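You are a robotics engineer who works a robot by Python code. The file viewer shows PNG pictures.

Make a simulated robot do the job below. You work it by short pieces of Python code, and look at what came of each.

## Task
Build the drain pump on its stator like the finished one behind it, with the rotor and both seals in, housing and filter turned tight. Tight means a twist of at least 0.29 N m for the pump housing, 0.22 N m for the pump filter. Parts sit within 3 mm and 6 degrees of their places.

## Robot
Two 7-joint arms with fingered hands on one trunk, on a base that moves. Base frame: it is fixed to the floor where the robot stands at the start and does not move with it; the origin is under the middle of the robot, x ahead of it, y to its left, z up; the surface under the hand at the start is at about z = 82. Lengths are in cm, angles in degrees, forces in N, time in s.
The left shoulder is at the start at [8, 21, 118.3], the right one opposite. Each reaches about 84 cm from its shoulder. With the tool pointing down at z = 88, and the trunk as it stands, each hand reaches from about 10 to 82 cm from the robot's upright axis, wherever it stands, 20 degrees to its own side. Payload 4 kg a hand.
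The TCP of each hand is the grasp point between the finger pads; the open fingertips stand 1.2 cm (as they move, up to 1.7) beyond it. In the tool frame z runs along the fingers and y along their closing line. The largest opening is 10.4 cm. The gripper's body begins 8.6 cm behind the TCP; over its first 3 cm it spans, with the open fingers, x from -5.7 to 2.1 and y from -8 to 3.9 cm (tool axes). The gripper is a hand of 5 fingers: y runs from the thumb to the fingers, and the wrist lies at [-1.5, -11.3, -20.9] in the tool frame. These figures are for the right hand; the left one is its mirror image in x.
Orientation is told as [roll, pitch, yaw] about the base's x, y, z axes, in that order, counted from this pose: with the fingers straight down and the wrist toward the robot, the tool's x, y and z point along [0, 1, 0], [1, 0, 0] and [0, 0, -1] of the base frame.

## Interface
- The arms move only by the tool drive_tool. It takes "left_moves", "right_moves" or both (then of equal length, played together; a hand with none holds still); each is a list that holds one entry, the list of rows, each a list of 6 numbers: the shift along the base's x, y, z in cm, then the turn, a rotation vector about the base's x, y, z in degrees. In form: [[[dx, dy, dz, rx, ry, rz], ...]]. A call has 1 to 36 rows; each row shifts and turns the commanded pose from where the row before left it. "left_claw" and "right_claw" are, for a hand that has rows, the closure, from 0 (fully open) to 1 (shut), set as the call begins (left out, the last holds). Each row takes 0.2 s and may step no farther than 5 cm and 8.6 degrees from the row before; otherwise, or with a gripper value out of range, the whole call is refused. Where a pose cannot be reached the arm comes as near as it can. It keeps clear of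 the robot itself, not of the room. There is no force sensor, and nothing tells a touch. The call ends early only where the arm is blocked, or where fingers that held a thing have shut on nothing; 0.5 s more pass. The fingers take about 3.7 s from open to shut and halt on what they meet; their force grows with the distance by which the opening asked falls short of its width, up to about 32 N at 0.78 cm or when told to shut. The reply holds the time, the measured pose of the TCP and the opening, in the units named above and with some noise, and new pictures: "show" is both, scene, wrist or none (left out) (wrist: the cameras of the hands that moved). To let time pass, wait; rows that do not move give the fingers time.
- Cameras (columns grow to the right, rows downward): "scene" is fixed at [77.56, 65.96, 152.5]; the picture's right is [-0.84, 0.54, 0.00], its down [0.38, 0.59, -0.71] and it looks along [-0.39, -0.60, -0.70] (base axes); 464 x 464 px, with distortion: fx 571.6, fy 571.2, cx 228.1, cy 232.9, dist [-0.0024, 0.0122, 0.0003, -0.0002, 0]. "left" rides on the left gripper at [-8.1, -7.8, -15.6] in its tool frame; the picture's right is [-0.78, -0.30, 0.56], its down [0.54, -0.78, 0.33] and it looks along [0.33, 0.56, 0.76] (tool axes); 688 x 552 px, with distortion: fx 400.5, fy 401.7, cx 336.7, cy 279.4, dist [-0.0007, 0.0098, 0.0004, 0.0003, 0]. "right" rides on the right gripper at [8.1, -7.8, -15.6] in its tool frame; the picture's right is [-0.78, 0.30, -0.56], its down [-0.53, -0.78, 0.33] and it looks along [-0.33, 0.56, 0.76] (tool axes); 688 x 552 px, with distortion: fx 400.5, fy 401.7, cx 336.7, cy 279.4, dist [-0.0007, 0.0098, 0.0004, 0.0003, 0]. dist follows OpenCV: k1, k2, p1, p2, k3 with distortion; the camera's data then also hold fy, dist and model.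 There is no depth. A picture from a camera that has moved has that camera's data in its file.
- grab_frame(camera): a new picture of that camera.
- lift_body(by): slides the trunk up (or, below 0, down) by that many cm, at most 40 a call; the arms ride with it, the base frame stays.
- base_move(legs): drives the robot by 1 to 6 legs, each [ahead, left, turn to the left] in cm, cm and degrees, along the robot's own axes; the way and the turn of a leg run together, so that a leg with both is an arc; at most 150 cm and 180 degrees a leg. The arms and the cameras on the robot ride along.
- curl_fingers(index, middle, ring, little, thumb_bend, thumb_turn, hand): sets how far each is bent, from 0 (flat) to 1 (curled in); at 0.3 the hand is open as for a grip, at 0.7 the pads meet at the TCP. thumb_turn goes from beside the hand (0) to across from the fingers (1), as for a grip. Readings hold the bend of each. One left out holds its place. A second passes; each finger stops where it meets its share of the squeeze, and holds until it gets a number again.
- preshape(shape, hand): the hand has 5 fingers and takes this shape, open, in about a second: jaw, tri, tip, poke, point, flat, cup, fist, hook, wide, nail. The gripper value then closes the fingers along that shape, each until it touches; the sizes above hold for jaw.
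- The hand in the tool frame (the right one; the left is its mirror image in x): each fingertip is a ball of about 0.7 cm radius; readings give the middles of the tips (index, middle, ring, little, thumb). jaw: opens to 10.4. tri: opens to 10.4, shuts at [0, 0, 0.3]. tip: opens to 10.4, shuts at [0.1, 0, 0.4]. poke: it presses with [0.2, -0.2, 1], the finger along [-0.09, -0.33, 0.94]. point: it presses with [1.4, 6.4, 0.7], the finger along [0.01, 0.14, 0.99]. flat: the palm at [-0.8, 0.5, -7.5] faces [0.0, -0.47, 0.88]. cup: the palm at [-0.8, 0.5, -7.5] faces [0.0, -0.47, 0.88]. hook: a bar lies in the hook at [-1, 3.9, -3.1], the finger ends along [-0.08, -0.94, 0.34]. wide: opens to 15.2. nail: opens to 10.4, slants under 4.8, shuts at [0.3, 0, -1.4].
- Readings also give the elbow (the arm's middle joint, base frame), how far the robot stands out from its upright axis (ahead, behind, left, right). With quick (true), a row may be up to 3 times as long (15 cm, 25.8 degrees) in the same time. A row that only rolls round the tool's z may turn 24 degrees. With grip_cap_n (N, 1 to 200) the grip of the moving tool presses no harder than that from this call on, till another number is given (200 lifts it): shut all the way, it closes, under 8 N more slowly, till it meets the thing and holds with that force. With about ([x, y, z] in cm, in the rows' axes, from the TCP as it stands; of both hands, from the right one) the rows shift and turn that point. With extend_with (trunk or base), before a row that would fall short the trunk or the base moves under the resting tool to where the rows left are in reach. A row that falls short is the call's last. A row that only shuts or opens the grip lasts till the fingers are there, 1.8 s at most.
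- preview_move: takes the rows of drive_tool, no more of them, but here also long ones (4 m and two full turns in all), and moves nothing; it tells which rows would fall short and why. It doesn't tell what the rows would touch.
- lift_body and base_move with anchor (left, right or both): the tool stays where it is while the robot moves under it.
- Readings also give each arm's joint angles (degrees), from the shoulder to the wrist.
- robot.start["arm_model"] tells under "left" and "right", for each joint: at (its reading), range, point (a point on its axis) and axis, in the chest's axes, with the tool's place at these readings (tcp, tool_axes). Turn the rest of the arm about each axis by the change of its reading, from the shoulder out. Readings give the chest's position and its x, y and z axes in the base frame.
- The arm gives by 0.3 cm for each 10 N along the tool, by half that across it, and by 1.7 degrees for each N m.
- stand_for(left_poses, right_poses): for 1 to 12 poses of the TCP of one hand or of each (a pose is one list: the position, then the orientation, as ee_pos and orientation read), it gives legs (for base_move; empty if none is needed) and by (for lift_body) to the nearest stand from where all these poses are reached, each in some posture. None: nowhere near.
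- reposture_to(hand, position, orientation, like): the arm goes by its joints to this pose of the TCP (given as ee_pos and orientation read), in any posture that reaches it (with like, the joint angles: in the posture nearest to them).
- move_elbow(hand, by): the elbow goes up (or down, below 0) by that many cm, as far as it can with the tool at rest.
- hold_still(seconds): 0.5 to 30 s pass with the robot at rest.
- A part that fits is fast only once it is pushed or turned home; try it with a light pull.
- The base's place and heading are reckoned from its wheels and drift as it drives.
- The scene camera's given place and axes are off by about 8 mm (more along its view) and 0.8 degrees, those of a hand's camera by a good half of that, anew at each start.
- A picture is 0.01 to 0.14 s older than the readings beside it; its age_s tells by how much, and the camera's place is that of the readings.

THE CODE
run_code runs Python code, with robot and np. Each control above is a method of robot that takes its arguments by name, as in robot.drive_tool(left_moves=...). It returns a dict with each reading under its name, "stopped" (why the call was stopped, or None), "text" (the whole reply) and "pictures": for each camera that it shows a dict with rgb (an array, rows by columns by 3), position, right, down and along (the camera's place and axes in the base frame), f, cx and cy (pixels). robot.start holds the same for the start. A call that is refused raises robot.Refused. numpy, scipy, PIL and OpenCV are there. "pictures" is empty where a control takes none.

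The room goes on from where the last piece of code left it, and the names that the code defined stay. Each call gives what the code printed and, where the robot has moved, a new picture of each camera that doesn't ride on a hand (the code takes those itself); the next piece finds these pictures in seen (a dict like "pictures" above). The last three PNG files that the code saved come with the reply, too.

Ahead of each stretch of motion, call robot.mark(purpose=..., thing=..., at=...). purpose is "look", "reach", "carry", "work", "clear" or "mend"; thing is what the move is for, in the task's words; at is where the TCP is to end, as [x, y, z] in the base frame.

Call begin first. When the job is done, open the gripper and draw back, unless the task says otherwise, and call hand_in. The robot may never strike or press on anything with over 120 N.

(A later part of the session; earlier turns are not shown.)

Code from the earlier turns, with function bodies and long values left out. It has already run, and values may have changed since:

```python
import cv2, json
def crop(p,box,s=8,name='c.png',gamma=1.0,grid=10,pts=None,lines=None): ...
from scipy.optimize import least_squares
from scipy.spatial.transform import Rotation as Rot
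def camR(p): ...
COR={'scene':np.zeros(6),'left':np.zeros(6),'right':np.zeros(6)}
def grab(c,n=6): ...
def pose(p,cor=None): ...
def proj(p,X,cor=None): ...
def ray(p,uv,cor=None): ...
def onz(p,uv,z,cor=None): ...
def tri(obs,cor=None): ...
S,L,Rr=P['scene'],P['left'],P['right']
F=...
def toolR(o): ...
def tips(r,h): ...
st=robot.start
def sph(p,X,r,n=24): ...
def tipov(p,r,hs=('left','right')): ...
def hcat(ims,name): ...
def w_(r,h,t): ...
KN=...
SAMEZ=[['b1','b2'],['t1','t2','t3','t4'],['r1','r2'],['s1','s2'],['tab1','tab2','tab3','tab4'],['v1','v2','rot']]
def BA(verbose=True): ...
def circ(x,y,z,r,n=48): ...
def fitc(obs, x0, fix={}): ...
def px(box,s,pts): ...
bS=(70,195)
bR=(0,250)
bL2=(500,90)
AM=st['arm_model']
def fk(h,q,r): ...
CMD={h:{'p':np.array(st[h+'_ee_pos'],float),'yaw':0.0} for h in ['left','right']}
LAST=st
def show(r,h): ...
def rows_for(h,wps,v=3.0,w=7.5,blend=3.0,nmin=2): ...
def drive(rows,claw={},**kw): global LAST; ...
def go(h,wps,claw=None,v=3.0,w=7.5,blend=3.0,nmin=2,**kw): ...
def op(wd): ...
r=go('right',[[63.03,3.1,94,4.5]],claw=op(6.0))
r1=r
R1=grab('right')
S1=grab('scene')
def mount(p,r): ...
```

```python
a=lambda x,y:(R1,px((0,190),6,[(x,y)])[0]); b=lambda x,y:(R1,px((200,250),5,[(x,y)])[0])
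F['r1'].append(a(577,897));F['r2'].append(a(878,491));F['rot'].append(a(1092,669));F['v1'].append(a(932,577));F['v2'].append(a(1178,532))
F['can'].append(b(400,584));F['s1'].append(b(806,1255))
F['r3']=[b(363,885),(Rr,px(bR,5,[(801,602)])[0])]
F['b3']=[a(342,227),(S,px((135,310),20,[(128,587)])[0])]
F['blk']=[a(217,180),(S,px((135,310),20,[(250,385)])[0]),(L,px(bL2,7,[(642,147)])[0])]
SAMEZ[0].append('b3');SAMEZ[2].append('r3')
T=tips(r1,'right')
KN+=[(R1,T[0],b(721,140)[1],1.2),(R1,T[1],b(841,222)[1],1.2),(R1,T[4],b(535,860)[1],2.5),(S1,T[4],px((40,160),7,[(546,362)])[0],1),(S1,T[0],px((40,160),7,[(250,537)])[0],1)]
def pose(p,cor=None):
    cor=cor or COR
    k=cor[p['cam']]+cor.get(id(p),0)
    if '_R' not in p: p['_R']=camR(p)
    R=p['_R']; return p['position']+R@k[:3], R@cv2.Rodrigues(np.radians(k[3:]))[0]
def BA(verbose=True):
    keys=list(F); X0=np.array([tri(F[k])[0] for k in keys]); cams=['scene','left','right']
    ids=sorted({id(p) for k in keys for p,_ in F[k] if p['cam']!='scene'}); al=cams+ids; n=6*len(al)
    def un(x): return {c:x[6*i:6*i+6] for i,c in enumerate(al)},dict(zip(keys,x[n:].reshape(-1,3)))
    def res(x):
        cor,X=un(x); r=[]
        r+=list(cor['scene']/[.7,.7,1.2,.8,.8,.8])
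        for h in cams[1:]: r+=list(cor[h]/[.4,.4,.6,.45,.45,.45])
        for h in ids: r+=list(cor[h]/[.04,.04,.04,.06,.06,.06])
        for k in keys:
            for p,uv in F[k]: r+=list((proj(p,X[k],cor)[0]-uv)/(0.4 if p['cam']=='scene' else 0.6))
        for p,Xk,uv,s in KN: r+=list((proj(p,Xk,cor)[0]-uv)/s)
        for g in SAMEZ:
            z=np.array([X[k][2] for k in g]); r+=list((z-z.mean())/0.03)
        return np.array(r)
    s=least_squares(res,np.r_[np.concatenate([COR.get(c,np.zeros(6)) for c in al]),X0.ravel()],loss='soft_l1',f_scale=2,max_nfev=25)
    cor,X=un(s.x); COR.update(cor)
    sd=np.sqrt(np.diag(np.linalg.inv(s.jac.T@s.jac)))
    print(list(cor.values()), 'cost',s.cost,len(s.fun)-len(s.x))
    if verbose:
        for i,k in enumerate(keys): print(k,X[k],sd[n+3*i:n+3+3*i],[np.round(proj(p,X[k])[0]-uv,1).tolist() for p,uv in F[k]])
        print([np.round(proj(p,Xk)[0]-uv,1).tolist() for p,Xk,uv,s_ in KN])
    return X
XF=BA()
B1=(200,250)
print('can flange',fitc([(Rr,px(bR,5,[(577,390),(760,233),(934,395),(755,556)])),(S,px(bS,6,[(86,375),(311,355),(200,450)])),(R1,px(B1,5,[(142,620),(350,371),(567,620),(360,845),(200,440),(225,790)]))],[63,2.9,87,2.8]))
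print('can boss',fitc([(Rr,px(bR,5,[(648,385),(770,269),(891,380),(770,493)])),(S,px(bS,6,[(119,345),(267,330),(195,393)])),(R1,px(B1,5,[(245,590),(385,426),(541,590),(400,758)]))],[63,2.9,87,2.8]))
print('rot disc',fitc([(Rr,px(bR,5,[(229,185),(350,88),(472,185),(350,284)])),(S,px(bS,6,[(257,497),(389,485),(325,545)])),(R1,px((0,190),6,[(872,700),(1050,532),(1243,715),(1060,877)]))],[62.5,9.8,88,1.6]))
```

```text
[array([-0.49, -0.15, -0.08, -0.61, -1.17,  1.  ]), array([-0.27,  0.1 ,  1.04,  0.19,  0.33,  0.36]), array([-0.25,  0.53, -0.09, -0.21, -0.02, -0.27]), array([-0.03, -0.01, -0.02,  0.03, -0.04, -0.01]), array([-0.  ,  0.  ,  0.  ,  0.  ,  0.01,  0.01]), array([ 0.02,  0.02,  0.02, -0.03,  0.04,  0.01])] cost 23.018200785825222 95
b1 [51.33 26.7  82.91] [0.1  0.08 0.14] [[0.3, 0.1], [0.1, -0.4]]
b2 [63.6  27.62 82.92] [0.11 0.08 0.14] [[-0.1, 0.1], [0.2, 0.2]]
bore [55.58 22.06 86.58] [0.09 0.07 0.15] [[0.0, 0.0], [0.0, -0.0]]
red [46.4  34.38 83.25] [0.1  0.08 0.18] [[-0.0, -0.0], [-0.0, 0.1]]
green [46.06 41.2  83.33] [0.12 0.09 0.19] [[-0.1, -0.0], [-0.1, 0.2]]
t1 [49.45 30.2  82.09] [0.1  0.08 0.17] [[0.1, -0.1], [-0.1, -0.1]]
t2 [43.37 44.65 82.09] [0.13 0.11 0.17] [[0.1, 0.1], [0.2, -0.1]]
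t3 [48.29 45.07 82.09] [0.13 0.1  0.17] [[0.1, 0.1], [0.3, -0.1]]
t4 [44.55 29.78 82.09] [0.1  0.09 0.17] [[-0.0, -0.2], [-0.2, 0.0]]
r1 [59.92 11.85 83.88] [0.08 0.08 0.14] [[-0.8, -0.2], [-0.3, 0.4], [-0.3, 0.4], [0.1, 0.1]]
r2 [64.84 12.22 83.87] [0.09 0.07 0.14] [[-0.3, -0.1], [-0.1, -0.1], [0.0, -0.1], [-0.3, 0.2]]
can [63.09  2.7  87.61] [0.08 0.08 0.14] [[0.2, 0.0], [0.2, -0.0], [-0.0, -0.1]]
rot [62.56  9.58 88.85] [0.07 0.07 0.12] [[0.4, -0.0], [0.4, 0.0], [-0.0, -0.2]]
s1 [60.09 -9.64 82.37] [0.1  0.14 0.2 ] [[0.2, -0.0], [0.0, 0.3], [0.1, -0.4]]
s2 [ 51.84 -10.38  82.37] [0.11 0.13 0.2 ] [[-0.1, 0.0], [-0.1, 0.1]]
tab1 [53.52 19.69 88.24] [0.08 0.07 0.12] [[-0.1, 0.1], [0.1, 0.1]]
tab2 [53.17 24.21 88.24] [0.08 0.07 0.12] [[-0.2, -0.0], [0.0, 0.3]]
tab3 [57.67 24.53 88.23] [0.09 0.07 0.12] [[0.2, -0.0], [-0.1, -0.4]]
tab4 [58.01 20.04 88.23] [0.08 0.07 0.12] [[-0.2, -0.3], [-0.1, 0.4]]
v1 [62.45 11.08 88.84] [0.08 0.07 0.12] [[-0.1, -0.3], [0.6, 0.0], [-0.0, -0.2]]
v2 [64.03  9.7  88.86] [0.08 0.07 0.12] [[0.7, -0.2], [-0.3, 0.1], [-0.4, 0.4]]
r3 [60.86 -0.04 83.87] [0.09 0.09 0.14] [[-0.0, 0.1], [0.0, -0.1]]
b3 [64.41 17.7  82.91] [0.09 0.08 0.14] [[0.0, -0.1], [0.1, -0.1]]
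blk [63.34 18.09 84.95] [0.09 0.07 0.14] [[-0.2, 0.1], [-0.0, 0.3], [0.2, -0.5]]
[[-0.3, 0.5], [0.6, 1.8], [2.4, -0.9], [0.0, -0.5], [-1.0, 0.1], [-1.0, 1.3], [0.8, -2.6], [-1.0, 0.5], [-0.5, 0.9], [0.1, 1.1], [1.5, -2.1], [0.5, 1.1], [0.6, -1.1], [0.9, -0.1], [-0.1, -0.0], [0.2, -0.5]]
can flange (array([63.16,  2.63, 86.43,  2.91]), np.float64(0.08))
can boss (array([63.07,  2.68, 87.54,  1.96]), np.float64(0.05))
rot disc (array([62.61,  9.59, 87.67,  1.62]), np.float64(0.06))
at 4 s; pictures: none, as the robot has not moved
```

```python
def off(h): return np.r_[CMD[h]['p']-LAST[h+'_ee_pos'],(CMD[h]['yaw']-LAST[h+'_orientation'][2]+180)%360-180]
def gom(h,wps,**kw):
    o=off(h); return go(h,[np.array(x)+o for x in wps],**kw)
r=gom('right',[[63.1,2.68,87.65,4.3]],claw=op(4.9),v=2)
r2=r; R2=grab('right'); S2=grab('scene'); mount(R2,r2)
crop(R2,(220,220,440,440),5,'a.png',pts=np.vstack([tipov(R2,r,['right']),proj(R2,circ(63.08,2.68,87.56,1.95)),proj(R2,circ(63.1,2.66,86.45,2.9))]))
crop(S2,(50,200,150,300),9,'b.png')
```

```text
t 5.2 stop None | pos [63.08, 2.65, 87.53] cmd [63.18  2.9  87.34] 4.6 ori [-0.1, -0.1, 4.2] w 4.82
   tips [[0.92, 3.23, 0.44], [-0.88, 3.18, 0.44], [-2.56, -0.7, -5.56], [-3.64, -0.75, -6.18], [0.01, -3.18, 0.29]] bend [0.51, 0.51, 0.95, 0.96, 0.51, 1.0] q [-29.3, 47.9, 6.3, 61.9, -16.8, -74.1, 18.7] chest [0.27, 0.15, 118.34]
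mount [  8.25  -7.8  -15.63] [[-0.7758, 0.2972, -0.5566], [-0.536, -0.7759, 0.3328], [-0.3329, 0.5565, 0.7612]] fk [62.82  2.6  87.83]
at 5 s; pictures: scene, a.png, b.png
```

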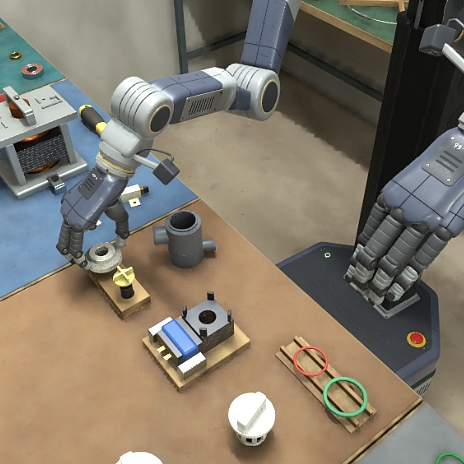

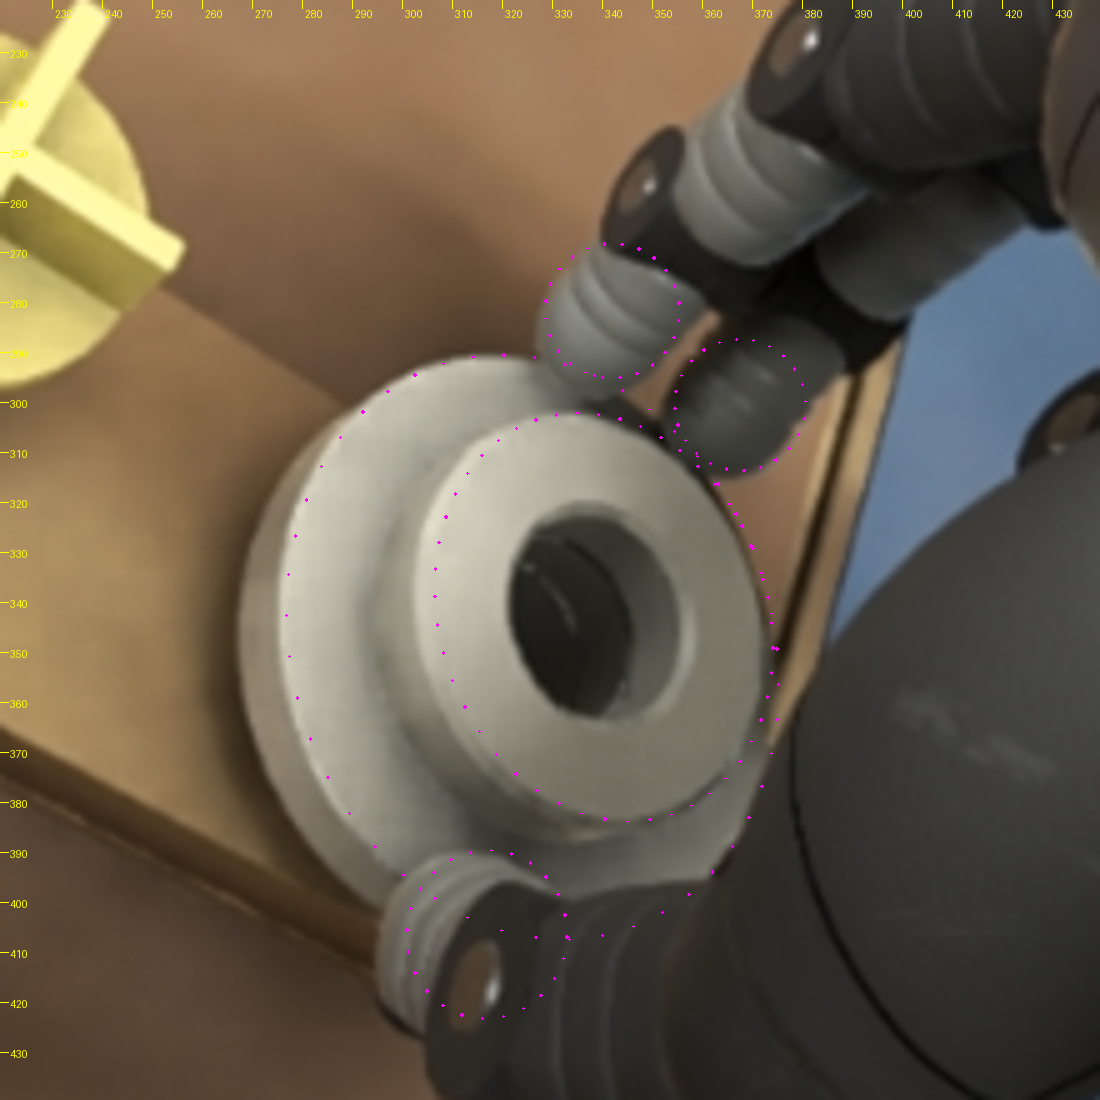

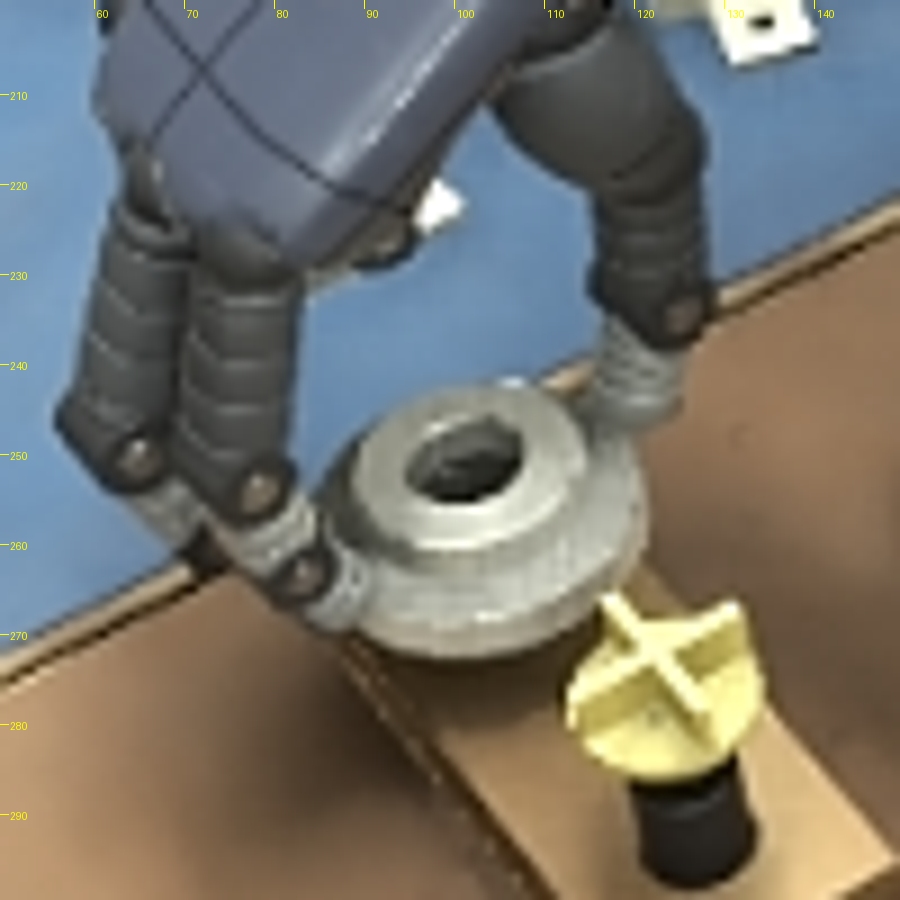

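```python
Z=[0.]*6
r=drive({'right':[[0,0,.1,0,0,0],Z,Z]},{'right':1.0},grip_cap_n=18)
R3=grab('right',3); r3=r
if 3.0<r['right_gripper_width']<4.2:
    robot.mark(purpose='carry',thing='rotor can',at=[55.6,22.1,88.6])
    c=CMD['right']; r=go('right',[list(c['p']+[0,0,7])+[c['yaw']]],v=1.8)
R4=grab('right');S4=grab('scene');r4=r
hcat([crop(R3,(220,220,440,440),3,None),crop(R4,(220,220,440,440),3,None)],'a.png')
crop(S4,(40,180,150,300),8,'b.png')
```

```text
t 6.2 stop None | pos [63.13, 2.8, 87.67] cmd [63.18  2.9  87.44] 4.6 ori [-0.1, -0.2, 4.2] w 3.95
   tips [[0.9, 2.76, 0.45], [-0.92, 2.95, 0.45], [-2.5, -0.69, -6.02], [-3.72, -0.68, -6.62], [0.0, -2.74, 0.29]] bend [0.55, 0.53, 0.98, 0.99, 0.56, 1.0] q [-29.3, 48.1, 6.3, 61.8, -16.8, -74.2, 18.6] chest [0.23, 0.14, 118.34]
t 7.7 stop None | pos [63.29, 2.8, 94.56] cmd [63.18  2.9  94.44] 4.6 ori [-0.1, -0.1, 4.2] w 3.7
   tips [[0.87, 2.61, 0.45], [-0.84, 2.92, 0.41], [-2.49, -0.42, -6.48], [-3.76, -0.64, -6.96], [0.0, -2.74, 0.29]] bend [0.55, 0.53, 1.0, 1.0, 0.56, 1.0] q [-29.1, 54.7, 5.9, 64.5, -16.8, -83.3, 16.4] chest [0.28, 0.15, 118.34]
at 8 s; pictures: scene, a.png, b.png
```

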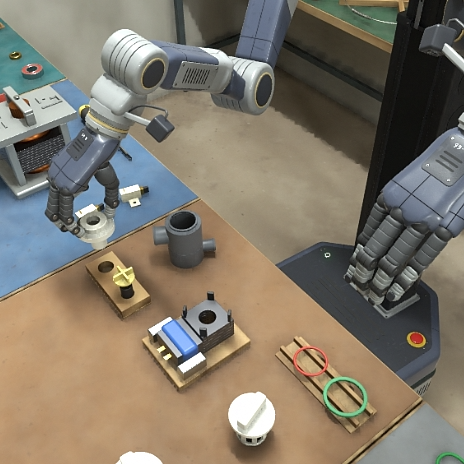

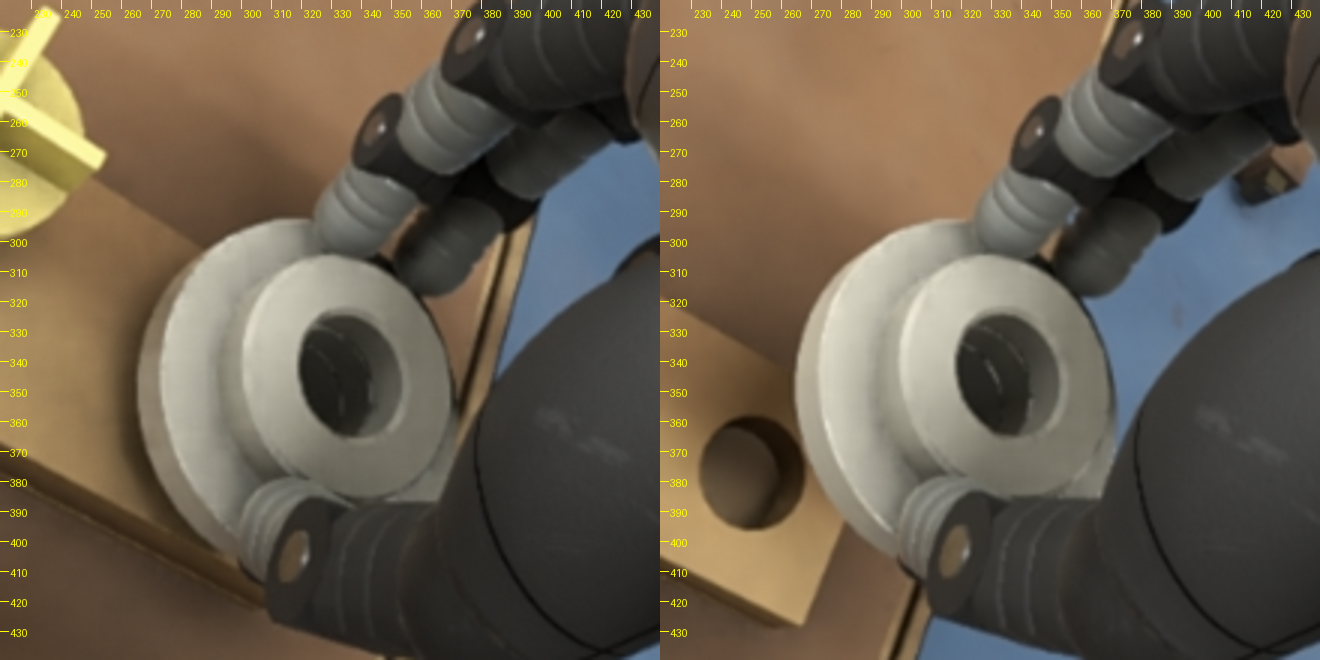

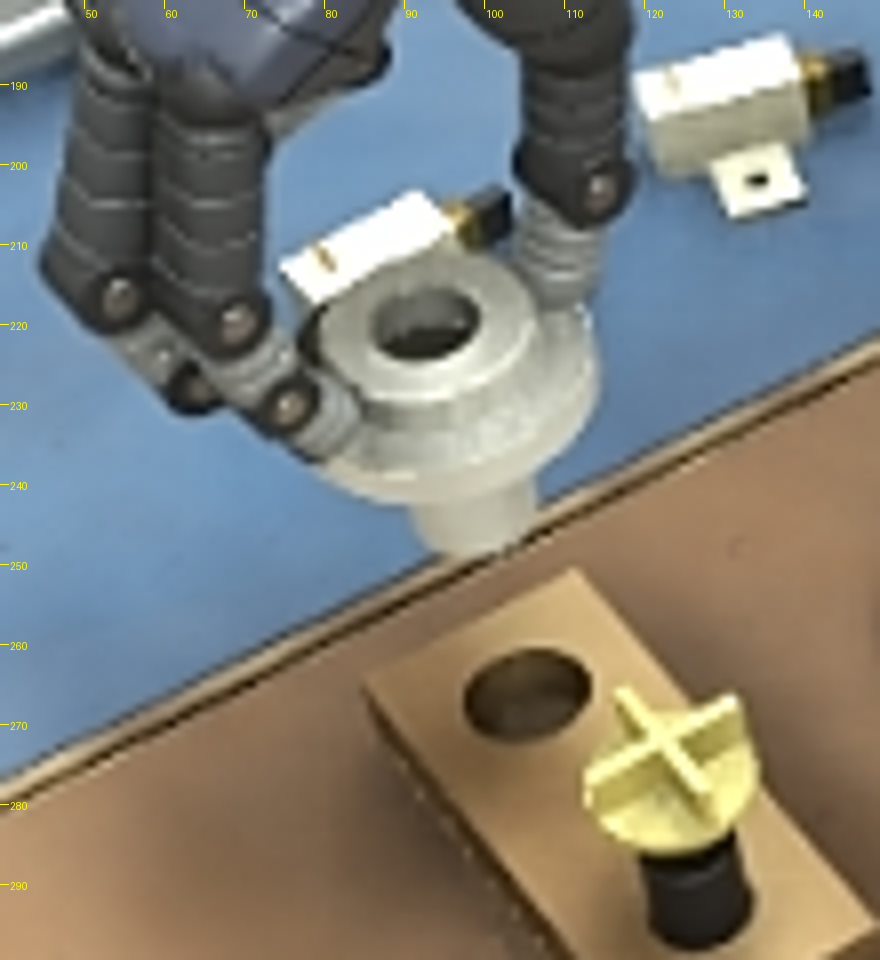

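```python
mount(R3,r3);mount(R4,r4)
r=go('right',[[61.5,7.5,96.5,4.6],[55.66,22.3,96.0,4.8],[55.66,22.3,92.8,4.8]],v=2.5,blend=2)
R5=grab('right');S5=grab('scene');L5=grab('left');r5=r;mount(R5,r5);mount(L5,r5)
bo=circ(55.58,22.08,86.6,1.24,24)
crop(R5,(170,220,420,470),5,'a.png',gamma=.7,pts=np.vstack([proj(R5,bo),proj(R5,np.array([XF['tab%d'%i] for i in (1,2,3,4)]))]))
crop(S5,(160,250,260,360),9,'b.png',gamma=.8,pts=proj(S5,bo))
crop(L5,(530,60,688,230),6,'c.png',gamma=.8,pts=proj(L5,bo))
```

```text
mount [  8.03  -7.71 -15.54] [[-0.7766, 0.2978, -0.5552], [-0.5353, -0.7766, 0.3322], [-0.3322, 0.5552, 0.7625]] fk [62.83  2.62 87.97]
mount [  8.06  -7.89 -15.52] [[-0.7755, 0.2979, -0.5566], [-0.5363, -0.7761, 0.3318], [-0.3332, 0.5558, 0.7616]] fk [62.9   2.56 94.78]
t 10.5 stop None | pos [55.6, 22.06, 93.03] cmd [55.66 22.3  92.8 ] 4.8 ori [-0.1, 0.0, 4.8] w 3.69
   tips [[0.94, 2.72, 0.39], [-0.91, 2.99, 0.39], [-2.66, -0.49, -6.44], [-3.66, -0.44, -6.98], [0.0, -2.74, 0.29]] bend [0.55, 0.52, 1.0, 1.0, 0.56, 1.0] q [-47.9, 64.5, -0.7, 42.4, -24.5, -79.3, 42.2] chest [0.28, 0.34, 118.23]
mount [  8.25  -7.52 -15.72] [[-0.7745, 0.2971, -0.5584], [-0.536, -0.7771, 0.3299], [-0.336, 0.5548, 0.7611]] fk [55.46 22.05 93.26]
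mount [ -8.15  -7.95 -15.52] [[-0.7761, -0.2971, 0.5563], [0.5349, -0.7773, 0.3312], [0.334, 0.5546, 0.7621]] fk [ 42.49  41.42 109.74]
at 11 s; pictures: scene, a.png, b.png, c.png
```

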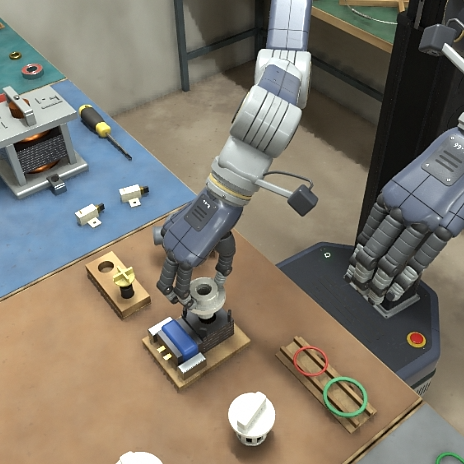

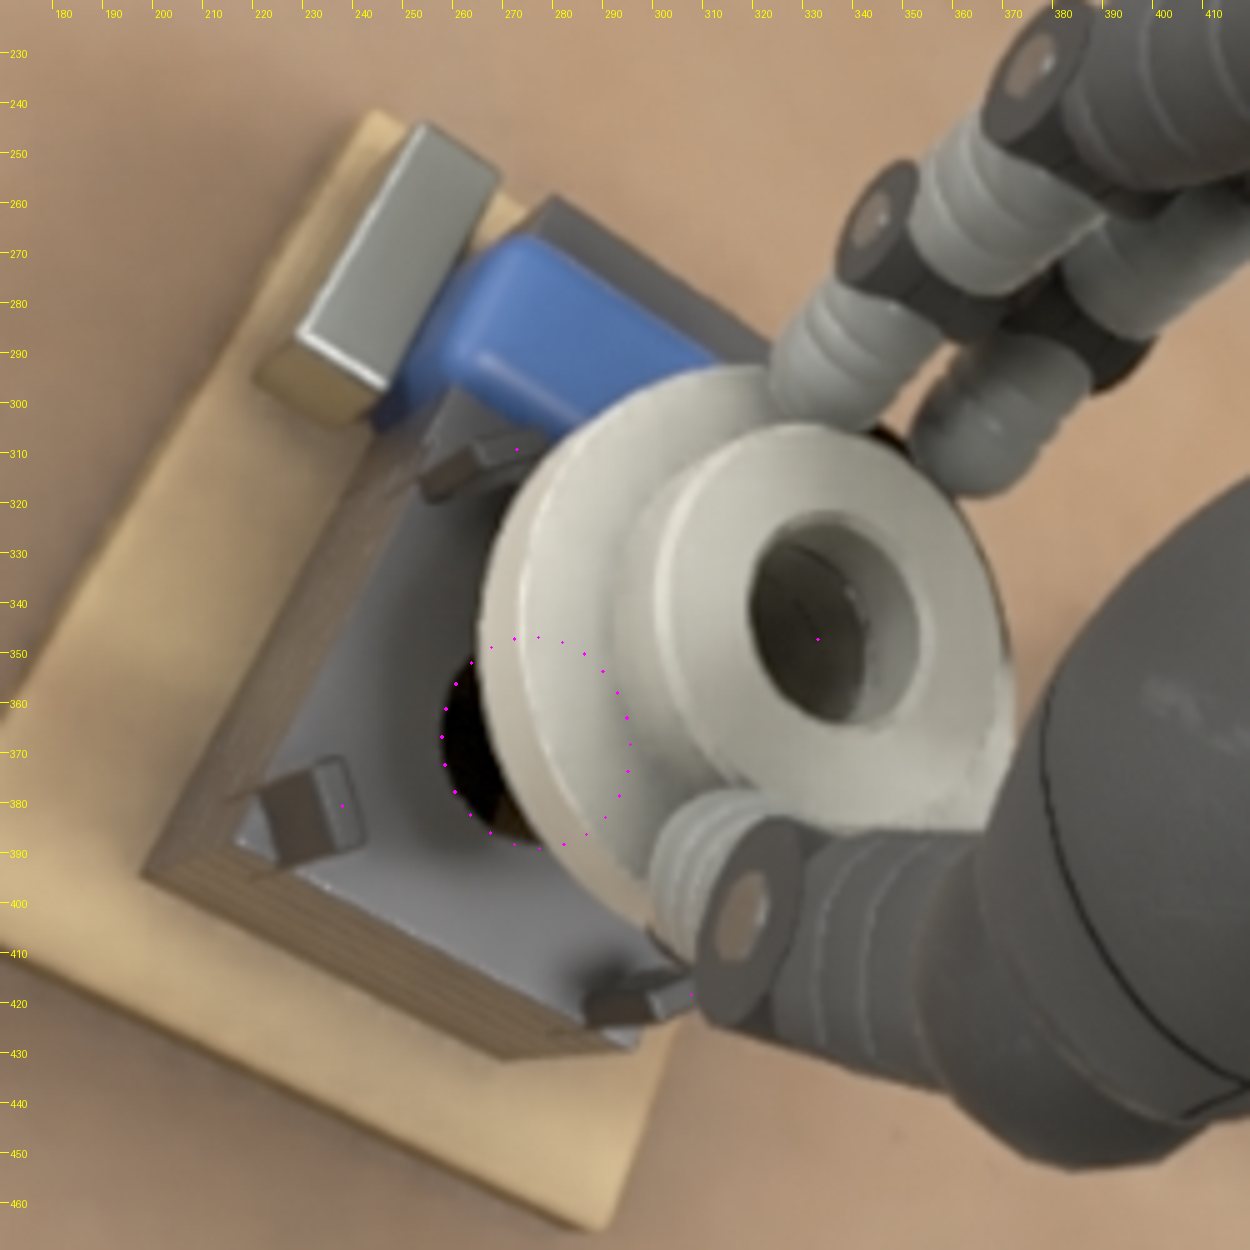

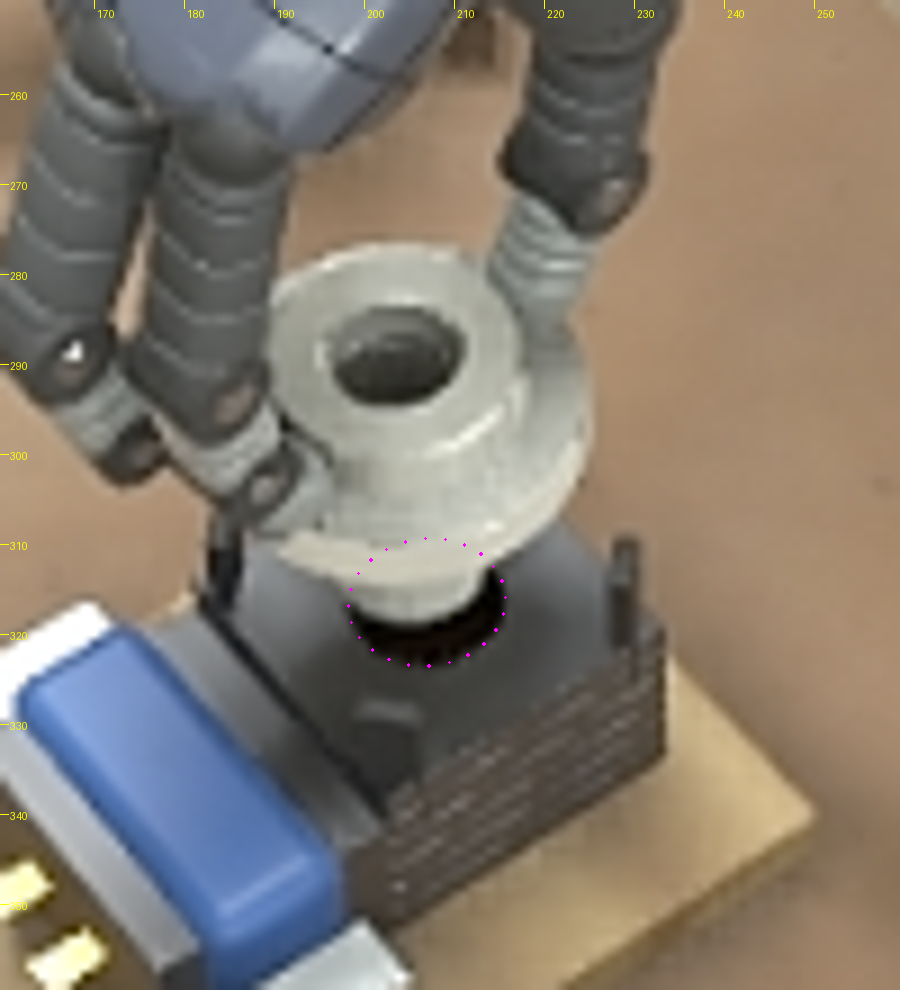

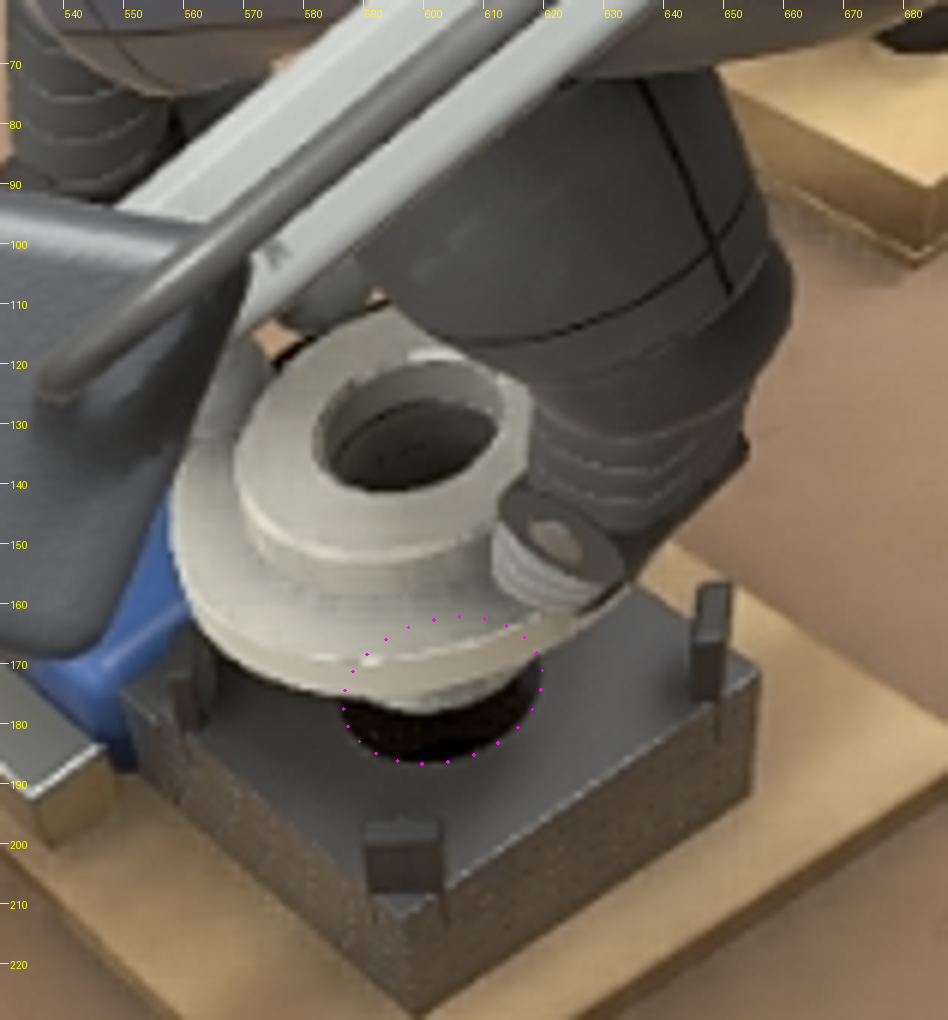

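```python
a=lambda x,y:(R5,px((170,220),5,[(x,y)])[0])
F['b2'].append(a(375,107));F['tab2'].append(a(338,803));F['tab3'].append(a(512,447))
XF=BA(False); print(XF['bore'])
COR[id(L5)]=COR[id(L)]
print(L5['position'],L['position'],L5['along'],L['along'])
print('top',tri([a(840,618),(S5,px((160,250),9,[(395,355)])[0]),(L5,px((530,60),6,[(412,425)])[0])]))
print('tube bottom',fitc([(S5,px((160,250),9,[(352,592),(380,615),(415,623),(455,612),(481,582)])),(L5,px((530,60),6,[(372,703),(420,713),(470,700),(510,670)]))],[55.6,22.1,87.6,1.1]))
print('tube bottom',fitc([(S5,px((160,250),9,[(352,592),(380,615),(415,623),(455,612),(481,582)])),(L5,px((530,60),6,[(372,703),(420,713),(470,700),(510,670)]))],[55.6,22.1,87.6,1.1],{3:1.05}))
print('stator bore',fitc([(L,px(bL2,7,[(608,615),(745,510),(845,580),(710,686)])),(S,px(bS,6,[(773,735),(877,728),(825,689),(825,773)])),(R5,px((170,220),5,[(470,658),(441,730),(465,810),(535,843)]))],[55,22,87,1.2]))
```

```text
[array([-0.53, -0.16, -0.16, -0.65, -1.13,  1.04]), array([-0.25,  0.13,  1.02,  0.24,  0.25,  0.41]), array([-0.23,  0.51, -0.06, -0.28, -0.03, -0.23]), array([ 0.01,  0.01,  0.  , -0.01,  0.01, -0.  ]), array([-0.03, -0.02, -0.02,  0.03, -0.05, -0.01]), array([-0.  ,  0.  ,  0.  ,  0.  ,  0.  ,  0.01]), array([ 0.02,  0.01,  0.01, -0.02,  0.03,  0.01])] cost 23.65948657857368 101
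[55.6  22.07 86.55]
[ 34.97  33.38 125.18] [ 34.96  33.34 125.17] [ 0.55  0.33 -0.76] [ 0.55  0.33 -0.76]
top (array([55.78, 22.08, 92.87]), [array([-0.4,  0.2]), array([-0.1, -0.1]), array([-0.2, -0. ])])
tube bottom (array([55.74, 22.08, 87.59,  1.09]), np.float64(0.02))
tube bottom (array([55.73, 22.07, 87.51,  1.05]), np.float64(0.03))
stator bore (array([55.6 , 22.1 , 86.6 ,  1.24]), np.float64(0.05))
at 11 s; pictures: none, as the robot has not moved
```

```python
r=go('right',[[55.50,22.3,92.1,4.6],[55.50,22.3,88.4,4.6]],v=0.8,blend=.3)
def views(r,n=5):
    return grab('right',n),grab('scene',n),grab('left',n)
R6,S6,L6=views(r);r6=r;COR[id(L6)]=COR[id(L)]
C0=np.array([55.6,22.08])
m=np.vstack([circ(*C0,87.33,2.9,36),circ(*C0,88.46,1.0,16)])
crop(R6,(220,240,420,440),5,'a.png',gamma=.7,pts=proj(R6,m))
crop(S6,(160,260,260,360),9,'b.png',gamma=.8,pts=proj(S6,m))
crop(L6,(530,80,688,230),6,'c.png',gamma=.8,pts=proj(L6,m))
```

```text
t 12.4 stop None | pos [55.54, 22.18, 88.8] cmd [55.5 22.3 88.4] 4.6 ori [-0.1, -0.3, 4.8] w 3.66
   tips [[0.94, 2.72, 0.39], [-0.91, 2.99, 0.39], [-2.66, -0.49, -6.44], [-3.66, -0.44, -6.98], [0.12, -2.66, 0.31]] bend [0.55, 0.52, 1.0, 1.0, 0.56, 1.0] q [-48.0, 60.7, -1.1, 40.8, -25.0, -74.3, 45.0] chest [0.24, 0.34, 118.23]
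at 12 s; pictures: scene, a.png, b.png, c.png
```

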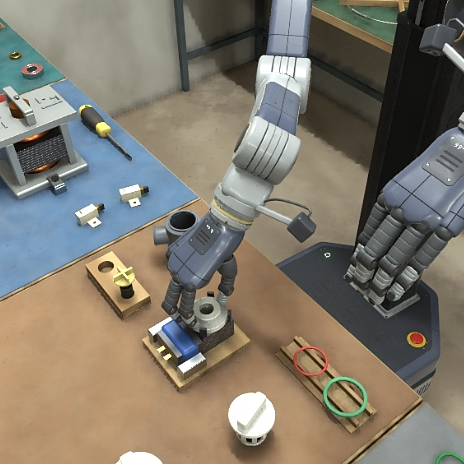

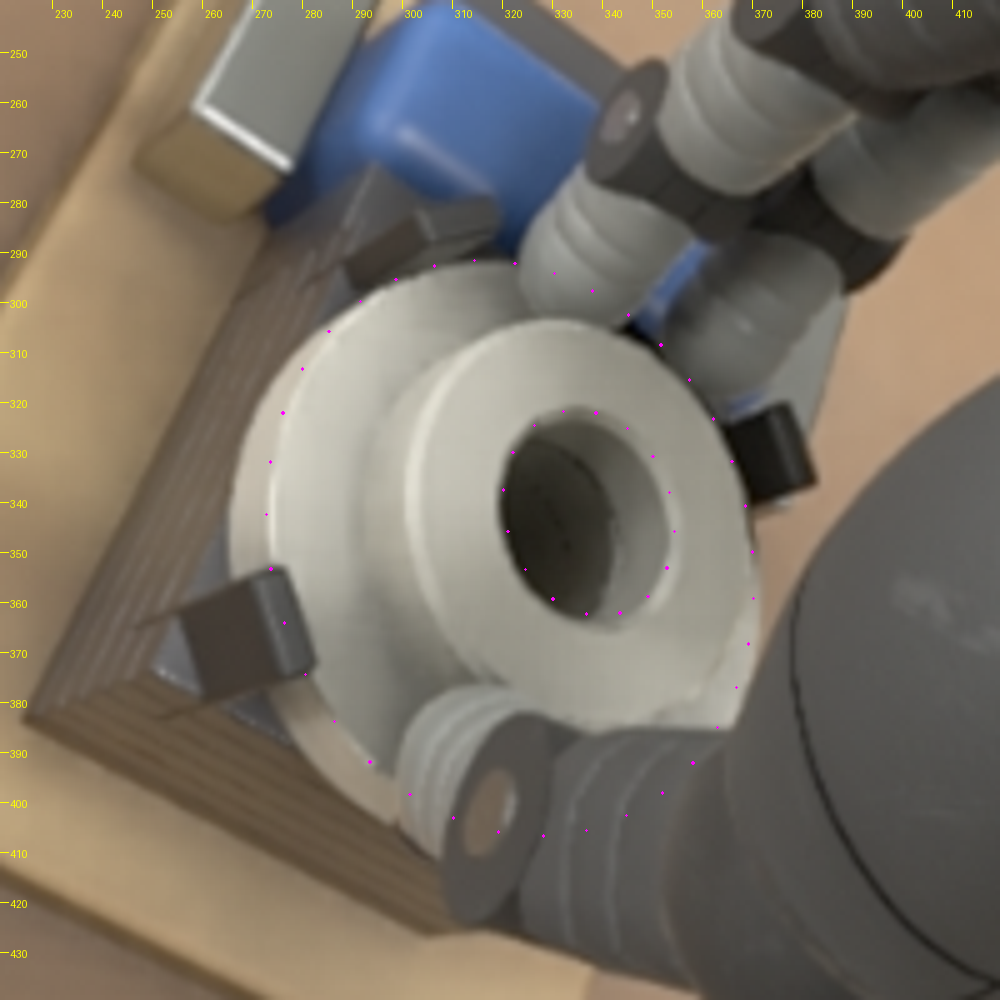

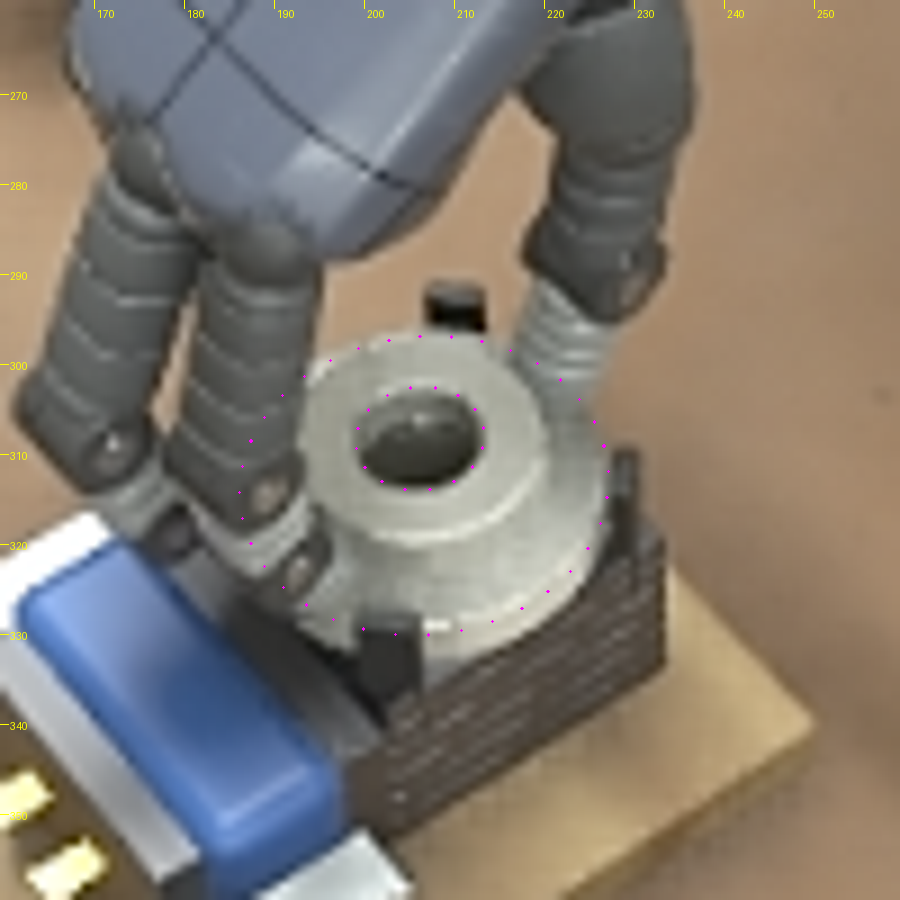

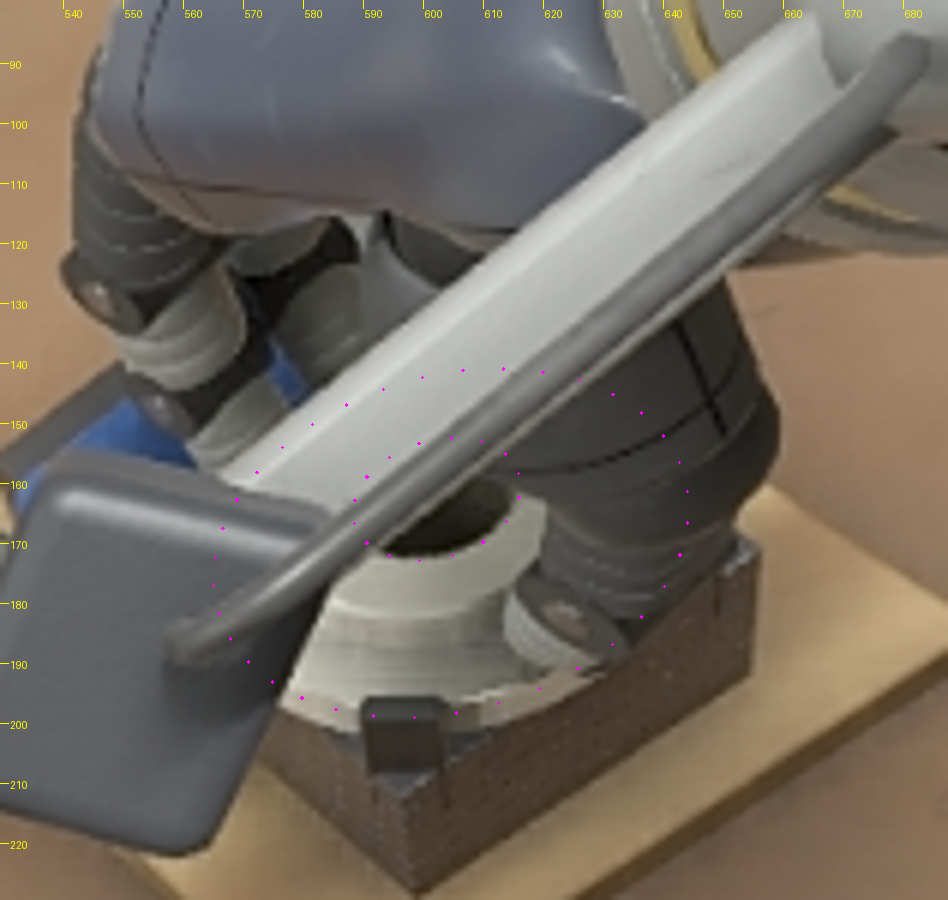

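```python
robot.mark(purpose='work',thing='rotor can',at=[55.55,22.1,88.6])
r=drive({'right':[[0,0,-.25,0,0,0],[0,0,-.25,0,0,0],[0,0,-.2,0,0,0]]})
R7,S7,L7=views(r,4);mount(R7,r)
r=drive({'right':[[0,0,.4,0,0,0],[0,0,.4,0,0,0],[0,0,.25,0,0,0]]})
R8,S8,L8=views(r,4);mount(R8,r)
hcat([crop(p,(230,260,390,420),3,None,gamma=.7) for p in (R6,R7,R8)],'a.png')
hcat([crop(p,(180,285,240,345),8,None,gamma=.7) for p in (S6,S7,S8)],'b.png')
hcat([crop(p,(570,155,650,225),6,None,gamma=.7) for p in (L6,L7,L8)],'c.png')
```

```text
t 13.2 stop None | pos [55.56, 22.2, 88.76] cmd [55.5 22.3 87.7] 4.6 ori [-0.1, -0.6, 4.8] w 3.68
   tips [[0.9, 2.61, 0.43], [-1.07, 2.82, 0.41], [-2.66, -0.49, -6.44], [-3.66, -0.44, -6.98], [0.12, -2.66, 0.31]] bend [0.55, 0.53, 1.0, 1.0, 0.56, 1.0] q [-48.0, 60.6, -1.2, 40.4, -25.1, -73.7, 45.3] chest [0.1, 0.14, 118.33]
mount [  7.94  -7.77 -15.55] [[-0.779, 0.2946, -0.5535], [-0.532, -0.7778, 0.3347], [-0.3319, 0.5552, 0.7626]] fk [55.23 22.02 88.86]
t 14.3 stop None | pos [55.52, 22.11, 88.94] cmd [55.5  22.3  88.75] 4.6 ori [-0.2, -0.1, 4.8] w 3.7
   tips [[0.92, 2.69, 0.38], [-1.0, 3.06, 0.38], [-2.66, -0.49, -6.44], [-3.66, -0.44, -6.98], [0.12, -2.66, 0.31]] bend [0.55, 0.53, 1.0, 1.0, 0.56, 1.0] q [-48.0, 60.9, -1.2, 40.8, -24.9, -74.6, 44.8] chest [0.36, 0.28, 118.36]
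mount [  8.03  -7.77 -15.58] [[-0.7766, 0.2962, -0.556], [-0.5346, -0.7767, 0.333], [-0.3332, 0.5559, 0.7616]] fk [55.33 22.07 89.2 ]
at 14 s; pictures: scene, a.png, b.png, c.png
```

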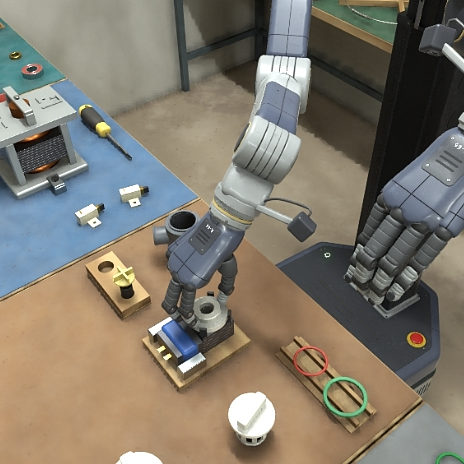

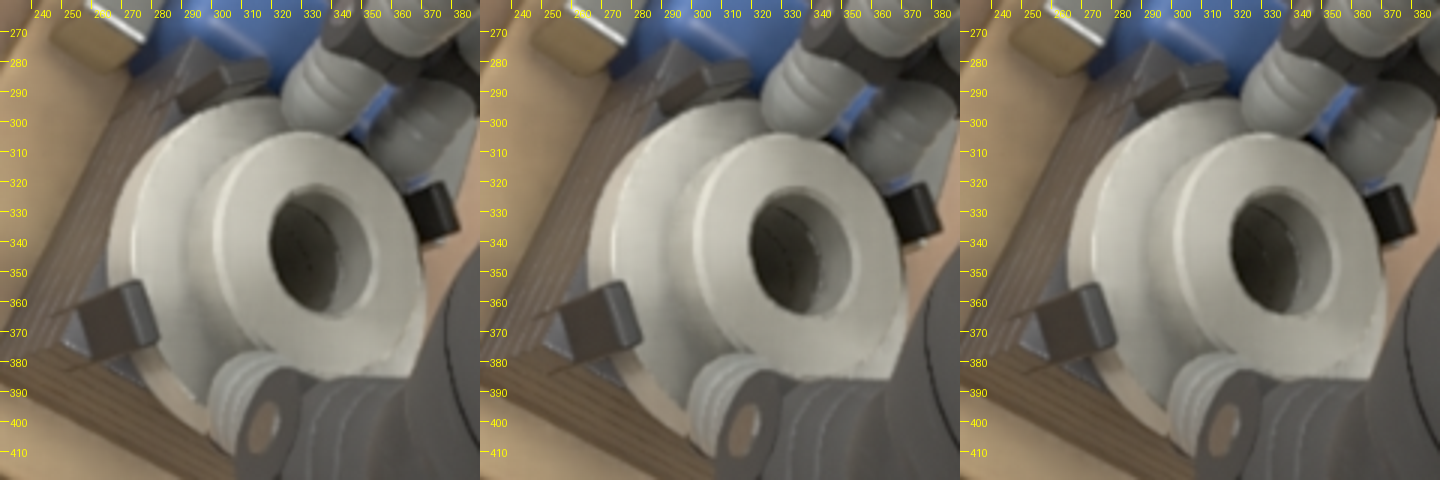

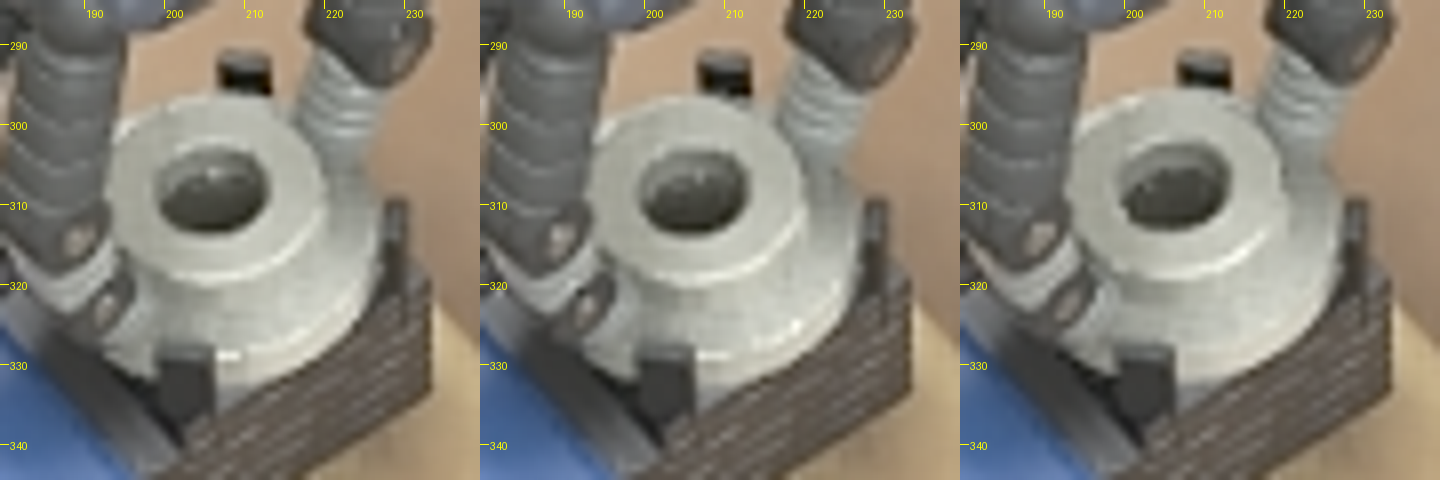

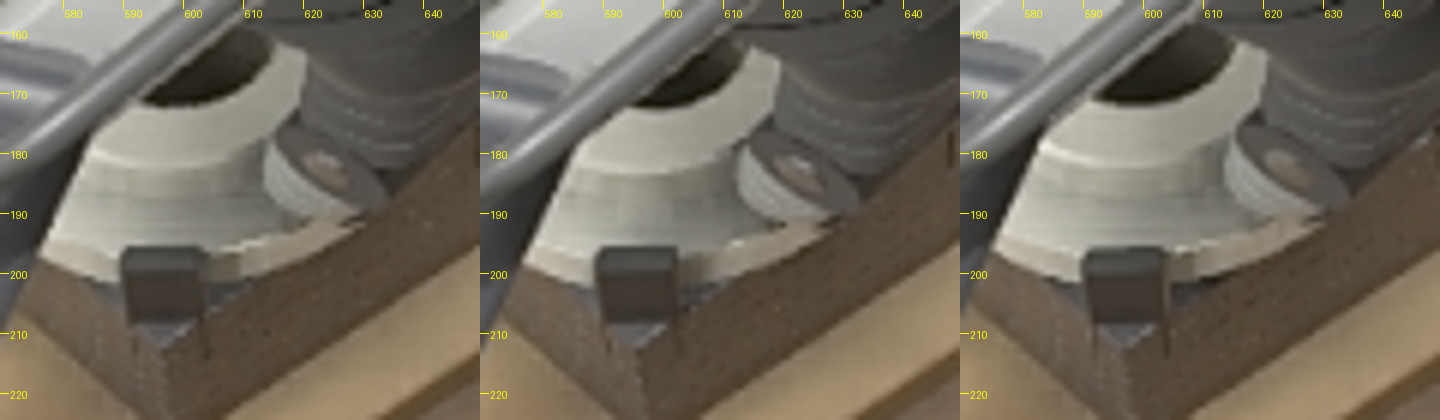

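```python
hcat([crop(p,(240,320,310,420),10,None,gamma=.6) for p in (R7,R8)],'a.png')
hcat([crop(p,(575,180,635,220),12,None,gamma=.6) for p in (L7,L8)],'b.png')
crop(L,(340,150,410,220),16,'c.png',gamma=.6)
```

```text
at 14 s; pictures: a.png, b.png, c.png
```

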